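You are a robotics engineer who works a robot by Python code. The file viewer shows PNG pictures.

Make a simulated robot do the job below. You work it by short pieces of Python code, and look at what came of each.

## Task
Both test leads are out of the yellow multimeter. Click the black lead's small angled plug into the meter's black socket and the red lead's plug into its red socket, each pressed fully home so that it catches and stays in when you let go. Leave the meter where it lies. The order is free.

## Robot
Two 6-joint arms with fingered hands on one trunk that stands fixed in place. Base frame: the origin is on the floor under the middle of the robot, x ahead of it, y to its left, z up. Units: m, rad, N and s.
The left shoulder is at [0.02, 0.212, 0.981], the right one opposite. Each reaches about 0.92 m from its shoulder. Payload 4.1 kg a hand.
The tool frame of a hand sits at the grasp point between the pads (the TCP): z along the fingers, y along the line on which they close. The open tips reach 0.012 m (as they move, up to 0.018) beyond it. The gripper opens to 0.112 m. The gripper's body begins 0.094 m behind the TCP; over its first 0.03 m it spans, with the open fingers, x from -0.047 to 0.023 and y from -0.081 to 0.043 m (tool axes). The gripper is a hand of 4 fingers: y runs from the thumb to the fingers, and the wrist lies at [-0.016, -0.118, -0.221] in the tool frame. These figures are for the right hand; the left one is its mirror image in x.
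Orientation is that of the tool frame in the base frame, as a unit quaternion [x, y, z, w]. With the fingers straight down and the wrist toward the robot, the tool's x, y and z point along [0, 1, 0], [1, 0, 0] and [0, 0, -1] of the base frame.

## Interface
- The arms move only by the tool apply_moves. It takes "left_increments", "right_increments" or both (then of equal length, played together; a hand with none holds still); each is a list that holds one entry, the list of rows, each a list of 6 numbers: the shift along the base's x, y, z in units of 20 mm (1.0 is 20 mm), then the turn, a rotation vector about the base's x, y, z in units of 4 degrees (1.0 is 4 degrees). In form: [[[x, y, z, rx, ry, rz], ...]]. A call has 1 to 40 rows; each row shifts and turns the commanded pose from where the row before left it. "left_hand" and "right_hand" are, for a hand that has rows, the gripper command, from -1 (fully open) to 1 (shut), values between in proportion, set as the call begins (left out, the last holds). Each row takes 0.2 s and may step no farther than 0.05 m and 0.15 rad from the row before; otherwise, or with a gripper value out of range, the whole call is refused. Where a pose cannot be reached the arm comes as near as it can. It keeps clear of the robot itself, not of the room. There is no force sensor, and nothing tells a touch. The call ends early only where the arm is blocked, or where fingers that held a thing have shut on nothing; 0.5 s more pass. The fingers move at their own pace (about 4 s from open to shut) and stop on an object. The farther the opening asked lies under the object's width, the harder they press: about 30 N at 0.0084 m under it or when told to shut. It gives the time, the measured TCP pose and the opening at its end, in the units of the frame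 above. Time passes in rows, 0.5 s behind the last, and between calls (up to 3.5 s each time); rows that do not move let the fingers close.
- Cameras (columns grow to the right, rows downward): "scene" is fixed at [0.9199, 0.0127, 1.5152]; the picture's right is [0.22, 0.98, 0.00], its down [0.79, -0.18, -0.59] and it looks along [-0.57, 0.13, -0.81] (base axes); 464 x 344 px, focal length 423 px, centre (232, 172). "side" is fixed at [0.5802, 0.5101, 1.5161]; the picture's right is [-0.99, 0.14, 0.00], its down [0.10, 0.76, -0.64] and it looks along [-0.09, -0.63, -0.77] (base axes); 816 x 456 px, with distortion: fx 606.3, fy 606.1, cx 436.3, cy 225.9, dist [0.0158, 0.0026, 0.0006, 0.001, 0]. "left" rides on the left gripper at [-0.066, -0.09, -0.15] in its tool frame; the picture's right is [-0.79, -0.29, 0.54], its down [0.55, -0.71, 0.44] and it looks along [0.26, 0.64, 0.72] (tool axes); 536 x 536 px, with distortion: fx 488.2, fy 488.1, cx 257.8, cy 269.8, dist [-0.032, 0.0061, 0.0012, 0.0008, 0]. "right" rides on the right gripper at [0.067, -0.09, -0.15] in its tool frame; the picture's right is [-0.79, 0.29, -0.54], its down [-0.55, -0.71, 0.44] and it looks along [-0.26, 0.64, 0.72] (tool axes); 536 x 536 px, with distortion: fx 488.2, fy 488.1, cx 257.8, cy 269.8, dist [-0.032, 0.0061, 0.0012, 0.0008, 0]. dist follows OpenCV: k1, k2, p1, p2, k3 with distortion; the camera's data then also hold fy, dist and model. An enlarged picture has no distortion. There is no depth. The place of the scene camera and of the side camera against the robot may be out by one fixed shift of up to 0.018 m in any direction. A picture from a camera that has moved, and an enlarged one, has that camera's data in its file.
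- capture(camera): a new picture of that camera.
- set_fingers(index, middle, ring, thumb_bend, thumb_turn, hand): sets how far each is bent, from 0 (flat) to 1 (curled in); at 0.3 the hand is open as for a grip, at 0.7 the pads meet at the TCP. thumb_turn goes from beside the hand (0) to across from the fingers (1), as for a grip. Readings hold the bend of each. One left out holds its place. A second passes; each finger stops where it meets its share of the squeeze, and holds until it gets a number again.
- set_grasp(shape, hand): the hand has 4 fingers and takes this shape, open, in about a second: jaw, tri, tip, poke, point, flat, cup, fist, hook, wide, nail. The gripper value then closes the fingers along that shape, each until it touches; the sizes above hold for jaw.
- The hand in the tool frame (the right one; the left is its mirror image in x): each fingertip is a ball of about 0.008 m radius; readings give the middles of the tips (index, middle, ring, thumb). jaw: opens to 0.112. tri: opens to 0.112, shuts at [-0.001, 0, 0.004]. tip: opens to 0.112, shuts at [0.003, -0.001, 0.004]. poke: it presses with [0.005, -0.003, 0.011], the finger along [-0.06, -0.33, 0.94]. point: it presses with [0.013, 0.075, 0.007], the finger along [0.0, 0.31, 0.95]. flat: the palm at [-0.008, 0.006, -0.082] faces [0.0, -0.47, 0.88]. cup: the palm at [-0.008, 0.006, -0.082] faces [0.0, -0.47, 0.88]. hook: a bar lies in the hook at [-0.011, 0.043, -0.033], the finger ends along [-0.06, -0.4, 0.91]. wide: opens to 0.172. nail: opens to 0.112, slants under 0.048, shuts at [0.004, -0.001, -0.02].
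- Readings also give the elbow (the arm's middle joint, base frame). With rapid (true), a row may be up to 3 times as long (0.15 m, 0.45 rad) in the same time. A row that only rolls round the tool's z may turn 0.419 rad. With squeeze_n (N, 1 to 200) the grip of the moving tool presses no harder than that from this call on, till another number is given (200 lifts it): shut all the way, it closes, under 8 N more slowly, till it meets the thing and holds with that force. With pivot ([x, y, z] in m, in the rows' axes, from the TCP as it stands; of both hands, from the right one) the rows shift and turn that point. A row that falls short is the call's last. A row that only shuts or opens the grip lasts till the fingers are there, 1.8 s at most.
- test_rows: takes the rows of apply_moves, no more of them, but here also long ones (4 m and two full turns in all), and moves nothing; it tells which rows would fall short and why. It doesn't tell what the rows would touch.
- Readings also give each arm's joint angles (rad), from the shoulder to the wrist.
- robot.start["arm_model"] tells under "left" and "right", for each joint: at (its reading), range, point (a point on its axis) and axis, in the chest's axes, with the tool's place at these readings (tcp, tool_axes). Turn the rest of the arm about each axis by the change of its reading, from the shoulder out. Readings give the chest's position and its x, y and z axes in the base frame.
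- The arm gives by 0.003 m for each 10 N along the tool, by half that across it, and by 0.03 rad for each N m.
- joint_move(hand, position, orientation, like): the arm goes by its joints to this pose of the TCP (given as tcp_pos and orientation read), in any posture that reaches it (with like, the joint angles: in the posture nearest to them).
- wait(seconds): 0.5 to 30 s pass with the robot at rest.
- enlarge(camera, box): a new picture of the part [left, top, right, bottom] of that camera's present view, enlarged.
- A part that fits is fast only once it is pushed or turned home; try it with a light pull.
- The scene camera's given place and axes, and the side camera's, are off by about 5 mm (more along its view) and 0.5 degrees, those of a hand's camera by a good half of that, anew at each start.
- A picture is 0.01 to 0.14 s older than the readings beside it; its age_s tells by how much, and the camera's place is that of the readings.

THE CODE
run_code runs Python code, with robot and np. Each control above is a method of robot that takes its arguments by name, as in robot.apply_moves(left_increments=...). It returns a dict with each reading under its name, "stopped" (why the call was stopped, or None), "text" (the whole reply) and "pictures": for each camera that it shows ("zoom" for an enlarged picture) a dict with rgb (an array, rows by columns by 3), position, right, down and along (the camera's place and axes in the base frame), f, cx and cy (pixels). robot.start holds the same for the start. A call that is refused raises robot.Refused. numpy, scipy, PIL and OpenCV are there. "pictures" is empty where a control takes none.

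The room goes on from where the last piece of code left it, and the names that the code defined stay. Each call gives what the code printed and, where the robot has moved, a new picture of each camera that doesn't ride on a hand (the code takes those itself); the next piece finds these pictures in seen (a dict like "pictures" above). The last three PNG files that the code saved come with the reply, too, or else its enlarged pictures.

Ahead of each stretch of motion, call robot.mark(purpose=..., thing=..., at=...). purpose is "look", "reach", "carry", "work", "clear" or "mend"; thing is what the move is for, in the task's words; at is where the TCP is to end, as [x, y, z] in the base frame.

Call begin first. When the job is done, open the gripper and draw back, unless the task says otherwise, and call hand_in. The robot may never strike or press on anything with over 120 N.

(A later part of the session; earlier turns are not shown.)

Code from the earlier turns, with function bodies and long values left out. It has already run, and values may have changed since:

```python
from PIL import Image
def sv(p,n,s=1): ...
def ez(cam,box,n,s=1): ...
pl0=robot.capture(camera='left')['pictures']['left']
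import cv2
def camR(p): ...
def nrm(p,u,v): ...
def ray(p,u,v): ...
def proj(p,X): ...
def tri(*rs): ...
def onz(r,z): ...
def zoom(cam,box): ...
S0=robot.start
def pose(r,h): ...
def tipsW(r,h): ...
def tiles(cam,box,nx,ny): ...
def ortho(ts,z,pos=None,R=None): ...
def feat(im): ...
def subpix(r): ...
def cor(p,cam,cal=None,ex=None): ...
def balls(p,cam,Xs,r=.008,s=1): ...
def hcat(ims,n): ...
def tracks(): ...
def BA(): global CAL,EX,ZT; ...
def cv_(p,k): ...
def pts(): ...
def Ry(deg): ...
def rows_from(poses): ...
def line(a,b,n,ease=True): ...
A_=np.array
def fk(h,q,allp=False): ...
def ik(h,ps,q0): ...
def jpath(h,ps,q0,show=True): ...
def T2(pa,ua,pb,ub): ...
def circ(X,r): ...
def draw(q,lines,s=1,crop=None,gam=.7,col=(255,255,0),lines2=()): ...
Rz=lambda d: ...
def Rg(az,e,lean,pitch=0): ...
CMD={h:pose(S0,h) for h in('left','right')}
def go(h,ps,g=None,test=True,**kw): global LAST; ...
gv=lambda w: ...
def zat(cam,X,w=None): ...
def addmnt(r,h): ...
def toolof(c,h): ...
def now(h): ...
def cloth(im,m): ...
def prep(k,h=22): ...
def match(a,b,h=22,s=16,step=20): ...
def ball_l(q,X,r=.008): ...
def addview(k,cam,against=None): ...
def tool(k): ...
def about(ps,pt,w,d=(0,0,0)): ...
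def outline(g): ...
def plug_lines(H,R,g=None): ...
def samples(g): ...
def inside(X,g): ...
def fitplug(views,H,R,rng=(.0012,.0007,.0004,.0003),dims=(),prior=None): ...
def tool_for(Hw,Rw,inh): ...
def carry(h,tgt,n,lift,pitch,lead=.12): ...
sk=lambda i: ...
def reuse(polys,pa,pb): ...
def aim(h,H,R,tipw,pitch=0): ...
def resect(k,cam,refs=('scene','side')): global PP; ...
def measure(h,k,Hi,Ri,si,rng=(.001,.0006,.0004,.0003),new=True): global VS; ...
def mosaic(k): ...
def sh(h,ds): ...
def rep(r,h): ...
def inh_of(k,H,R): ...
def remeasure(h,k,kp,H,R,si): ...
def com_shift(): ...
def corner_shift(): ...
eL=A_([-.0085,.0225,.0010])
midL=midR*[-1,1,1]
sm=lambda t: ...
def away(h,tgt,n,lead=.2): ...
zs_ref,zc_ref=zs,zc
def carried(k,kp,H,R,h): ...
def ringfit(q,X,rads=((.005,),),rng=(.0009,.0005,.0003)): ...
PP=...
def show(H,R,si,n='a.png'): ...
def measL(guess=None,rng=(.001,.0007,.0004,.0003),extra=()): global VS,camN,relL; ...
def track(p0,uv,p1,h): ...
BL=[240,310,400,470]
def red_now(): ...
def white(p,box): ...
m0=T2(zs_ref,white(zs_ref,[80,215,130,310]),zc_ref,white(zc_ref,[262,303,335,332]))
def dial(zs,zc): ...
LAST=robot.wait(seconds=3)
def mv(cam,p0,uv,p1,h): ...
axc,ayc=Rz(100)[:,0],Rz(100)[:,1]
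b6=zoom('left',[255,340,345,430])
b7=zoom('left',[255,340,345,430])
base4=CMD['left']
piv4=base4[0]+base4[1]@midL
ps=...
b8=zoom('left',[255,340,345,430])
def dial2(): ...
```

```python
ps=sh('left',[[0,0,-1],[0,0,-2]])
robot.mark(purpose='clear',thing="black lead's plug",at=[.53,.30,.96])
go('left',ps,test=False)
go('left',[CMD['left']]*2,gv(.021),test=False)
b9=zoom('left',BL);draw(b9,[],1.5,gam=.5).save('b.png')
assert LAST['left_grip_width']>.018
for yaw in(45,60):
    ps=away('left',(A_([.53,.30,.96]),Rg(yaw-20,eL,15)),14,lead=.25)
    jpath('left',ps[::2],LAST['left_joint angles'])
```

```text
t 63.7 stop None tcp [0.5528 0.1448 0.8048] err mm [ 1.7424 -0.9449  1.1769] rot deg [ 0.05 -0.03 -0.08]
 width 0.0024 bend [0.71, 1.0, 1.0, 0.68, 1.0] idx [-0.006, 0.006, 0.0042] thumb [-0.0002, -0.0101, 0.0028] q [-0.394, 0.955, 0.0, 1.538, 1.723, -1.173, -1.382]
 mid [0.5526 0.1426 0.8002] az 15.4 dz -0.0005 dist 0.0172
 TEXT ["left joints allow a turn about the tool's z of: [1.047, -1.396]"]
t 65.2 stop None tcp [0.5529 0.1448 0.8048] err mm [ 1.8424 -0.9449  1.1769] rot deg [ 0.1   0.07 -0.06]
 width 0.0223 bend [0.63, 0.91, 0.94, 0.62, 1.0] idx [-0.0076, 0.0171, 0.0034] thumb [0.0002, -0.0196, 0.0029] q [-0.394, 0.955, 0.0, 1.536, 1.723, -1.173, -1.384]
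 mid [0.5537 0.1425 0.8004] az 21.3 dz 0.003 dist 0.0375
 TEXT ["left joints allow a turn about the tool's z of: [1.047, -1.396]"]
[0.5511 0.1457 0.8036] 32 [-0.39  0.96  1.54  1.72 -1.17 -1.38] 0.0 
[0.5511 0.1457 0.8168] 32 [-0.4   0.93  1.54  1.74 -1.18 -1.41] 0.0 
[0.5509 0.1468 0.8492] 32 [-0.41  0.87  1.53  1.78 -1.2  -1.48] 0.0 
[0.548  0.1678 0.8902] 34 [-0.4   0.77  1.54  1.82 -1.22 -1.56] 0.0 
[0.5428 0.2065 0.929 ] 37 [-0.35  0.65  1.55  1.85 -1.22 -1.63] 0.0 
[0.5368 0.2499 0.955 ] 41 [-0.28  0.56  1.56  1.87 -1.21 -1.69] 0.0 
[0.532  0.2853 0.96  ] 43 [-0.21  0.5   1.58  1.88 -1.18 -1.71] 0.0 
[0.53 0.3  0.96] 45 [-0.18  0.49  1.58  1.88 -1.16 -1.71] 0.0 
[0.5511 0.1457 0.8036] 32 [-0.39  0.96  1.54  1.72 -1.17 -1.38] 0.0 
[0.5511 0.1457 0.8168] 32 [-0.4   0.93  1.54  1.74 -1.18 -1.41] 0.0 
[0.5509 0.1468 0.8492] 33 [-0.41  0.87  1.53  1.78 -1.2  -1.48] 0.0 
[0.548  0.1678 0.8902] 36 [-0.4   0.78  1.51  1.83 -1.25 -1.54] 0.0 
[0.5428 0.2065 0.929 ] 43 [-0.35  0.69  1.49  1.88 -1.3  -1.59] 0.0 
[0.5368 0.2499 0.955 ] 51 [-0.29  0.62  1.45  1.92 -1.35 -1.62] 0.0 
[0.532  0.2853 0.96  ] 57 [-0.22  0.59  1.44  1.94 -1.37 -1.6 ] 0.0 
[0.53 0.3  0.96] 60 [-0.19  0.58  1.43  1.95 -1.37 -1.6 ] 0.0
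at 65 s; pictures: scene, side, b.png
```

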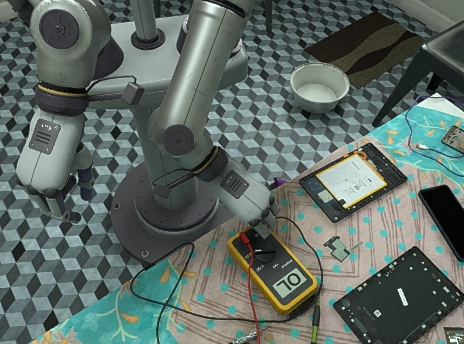

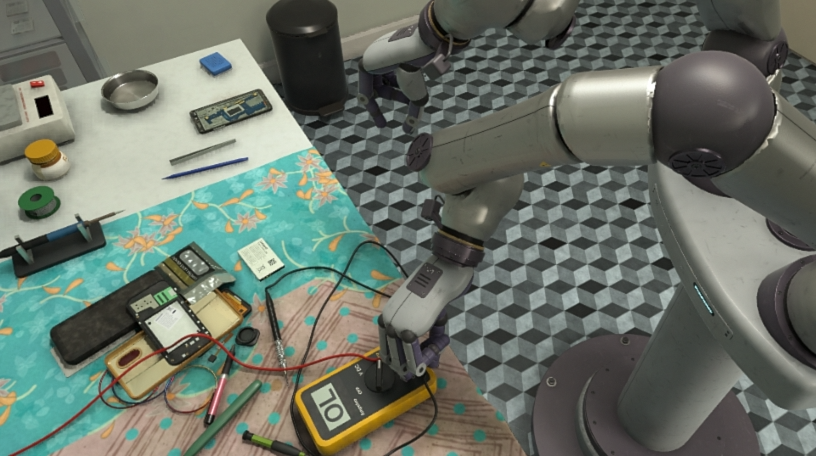

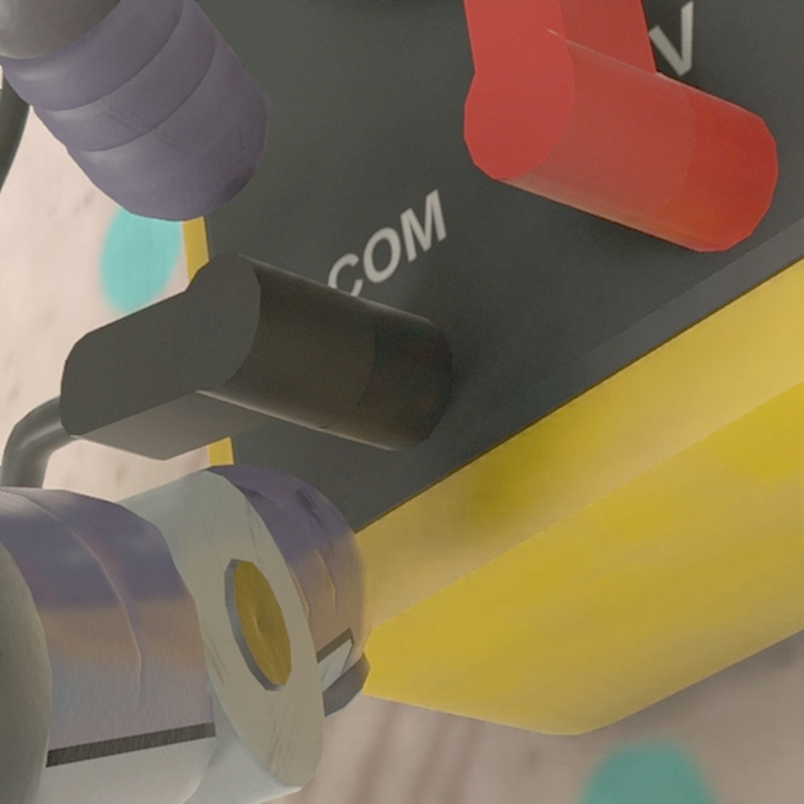

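```python
ps=away('left',(A_([.45,.29,.97]),CMD['left'][1]),14,lead=.25)
robot.mark(purpose='clear',thing="black lead's plug",at=ps[-1][0].tolist())
go('left',ps)
```

```text
t 68.4 stop None tcp [0.4507 0.2881 0.9713] err mm [ 0.7 -1.9  1.3] rot deg [ 0.04 -0.01 -0.18]
 width 0.0222 bend [0.63, 0.91, 0.94, 0.62, 1.0] idx [-0.0076, 0.0171, 0.0034] thumb [0.0002, -0.0196, 0.0029] q [-0.293, 0.302, 0.0, 1.929, 1.766, -1.147, -1.676]
 mid [0.4515 0.2858 0.9669] az 21.2 dz 0.0031 dist 0.0375
 TEXT ["left joints allow a turn about the tool's z of: [0.698, -1.745]"]
at 68 s; pictures: scene, side
```

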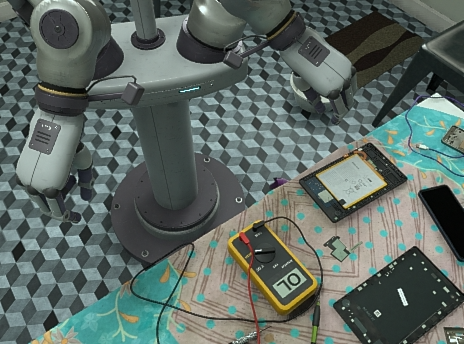

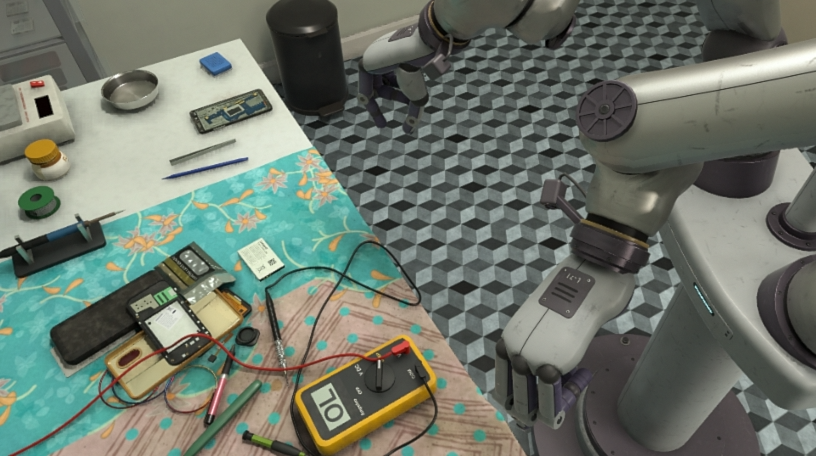

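```python
zs=zoom('side',[380,335,450,385]);zc=zoom('scene',[225,212,275,252])
prs=[mv('scene',zc_ref,(74,243),zc,12),mv('scene',zc_ref,(292,188),zc,14),mv('side',zs_ref,(103,178),zs,18)]
vv=[(cor(zs,'side'),[]),(cor(zc,'scene'),[])]
for nm,i,yaw,dd in(('red',2,20,(prs[0][1]-prs[0][0]+prs[1][1]-prs[1][0])/2),('black',3,102,prs[1][1]-prs[1][0])):
    H,R,_=fitplug(vv,PP[i]+dd+[0,0,.011],Rz(yaw),rng=(.0012,.0008,.0005,.0003));print(nm,'top above socket mm',(H[2]-PP[i][2])*1e3)
com_shift()
hcat([draw(zs,[],1),draw(zc,[],2)],'a.png')
n1=robot.capture(camera='side')['pictures']['side'];n2=robot.capture(camera='scene')['pictures']['scene']
def diff(a,b):
    A=np.asarray(a['rgb']).astype('f4');B=np.asarray(b['rgb']).astype('f4');B*=np.median(A)/np.median(B)
    return Image.fromarray(np.clip(abs(cv2.GaussianBlur(A-B,(0,0),.8))*3+A*.25,0,255).astype('uint8'))
hcat([diff(S0['pictures']['side'],n1),diff(S0['pictures']['scene'],n2)],'b.png')
pl=robot.capture(camera='left')['pictures']['left'];pr=robot.capture(camera='right')['pictures']['right']
probe=A_([onz(ray(cv_(pl0,'L0'),u/2,v/2),.756) for u,v in((463,277),(617,115))]);print(probe)
hcat([draw(cor(pl,'left'),[probe],1.4,gam=1),draw(cor(pr,'right'),[],1.4,gam=1)],'c.png')
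```

```text
scene [0.5651 0.0899 0.7856] [ 4.1559 -0.9641  0.    ] 0.99
scene [0.5622 0.14   0.7856] [ 2.9883 -1.0104  0.    ] 0.96
side [0.5998 0.1099 0.7856] [ 3.6605 -0.0554  0.    ] 0.98
n [114, 111] med mm 0.03680924361199106 H [0.5663 0.1089 0.8043] yaw,pitch,roll [21.  -0.3 -0. ] tip [0.5664 0.1089 0.7861] {}
red top above socket mm 10.96109739252249
n [107, 104] med mm 0.03234367142769856 H [0.5535 0.1378 0.8042] yaw,pitch,roll [103.4  -1.3   1. ] tip [0.5531 0.1382 0.7861] {}
black top above socket mm 10.976128911318384
meter (COM label) shift mm [ 2.6849 -0.8441  0.0084] 0.96 0.94
[[0.9168 0.4593 0.756 ]
 [0.9838 0.319  0.756 ]]
at 68 s; pictures: a.png, b.png, c.png
```

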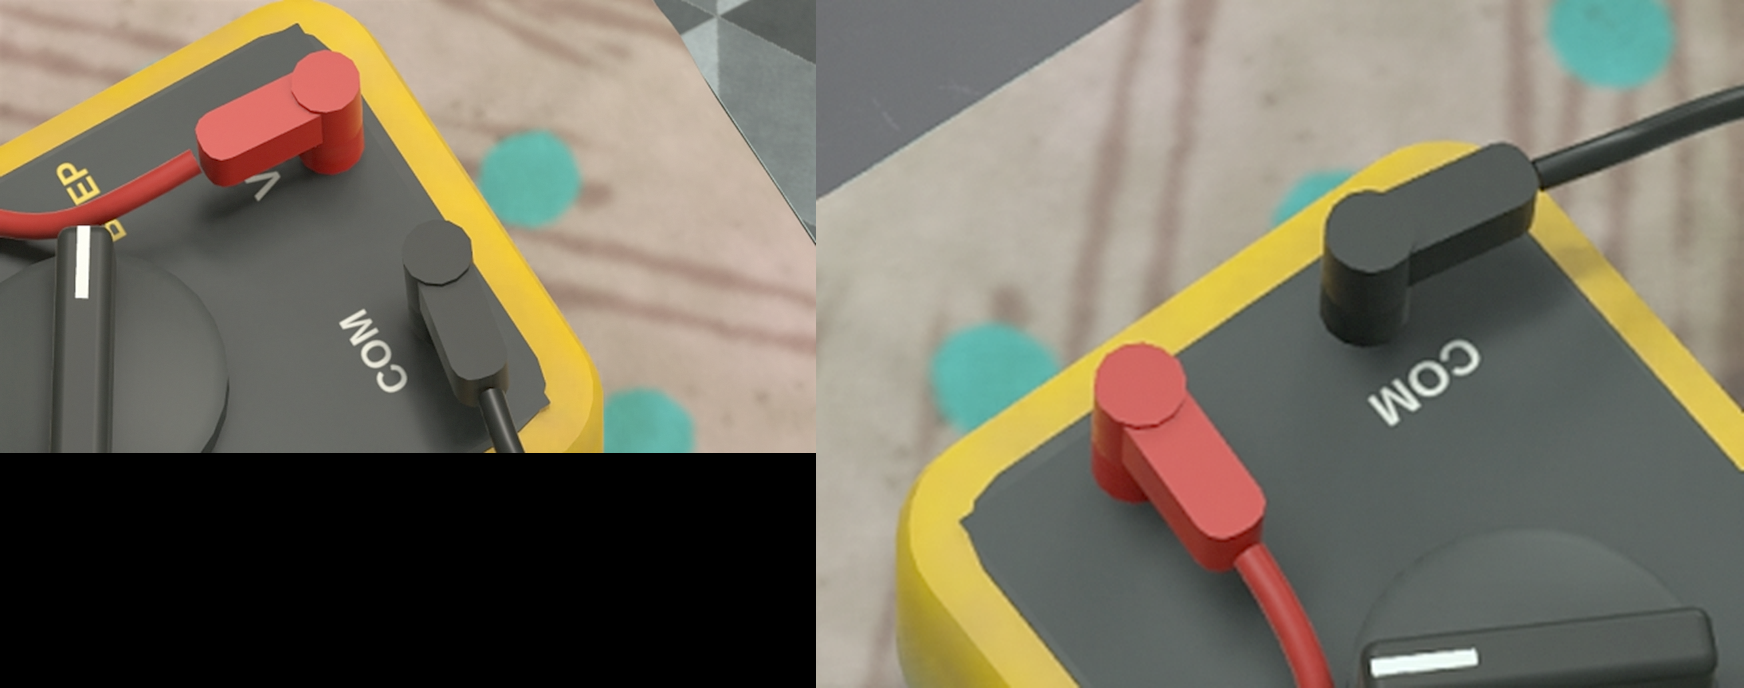

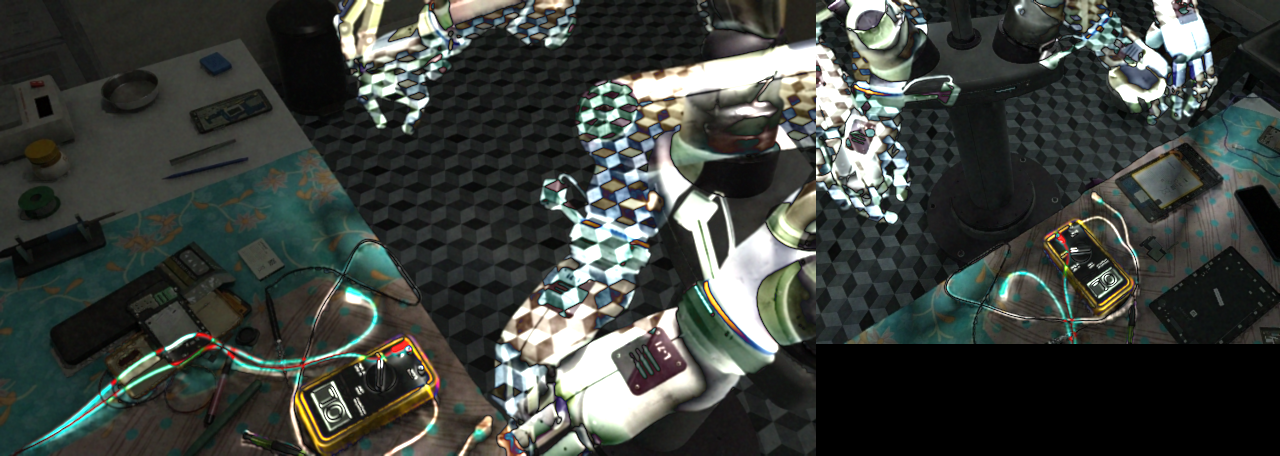

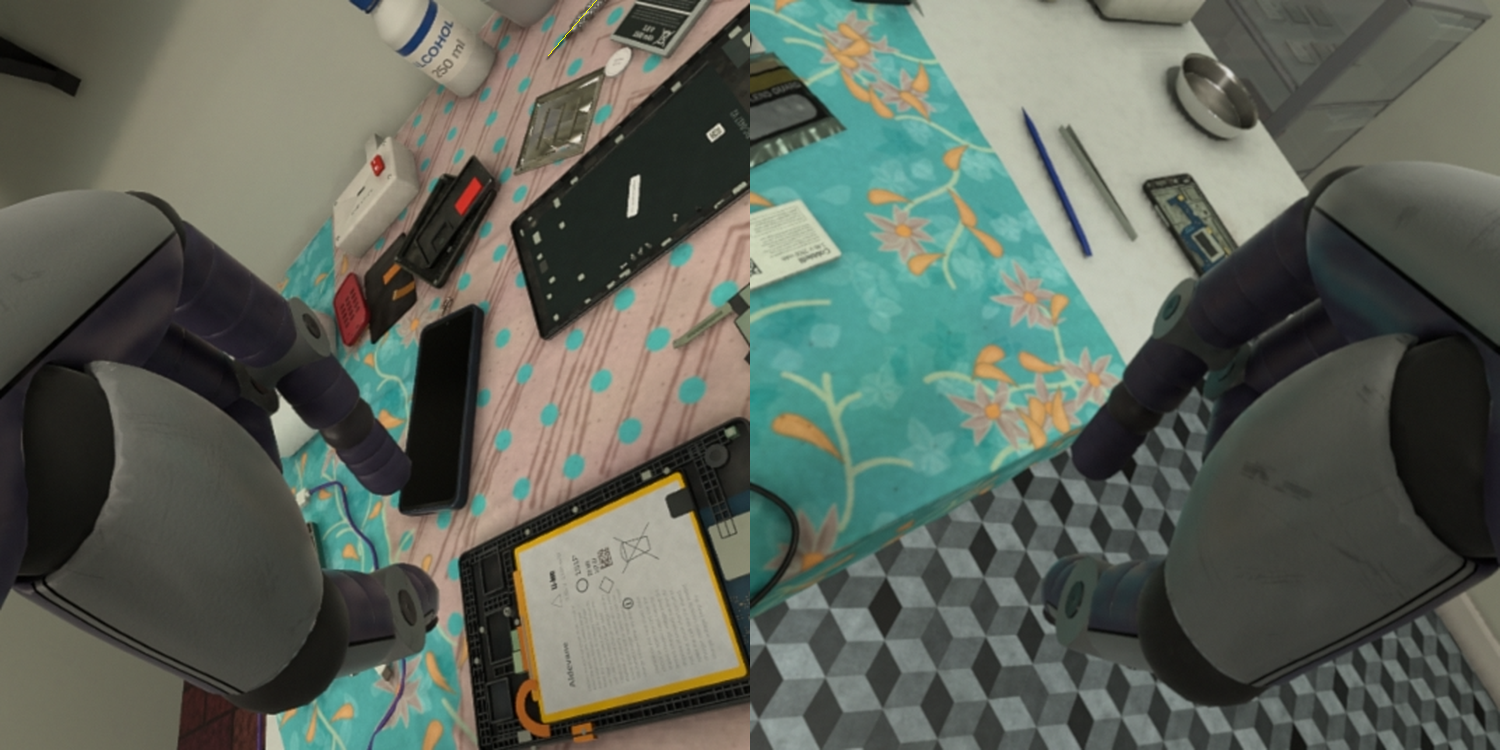

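Request:
hand_in()

```text
Handed in.
```

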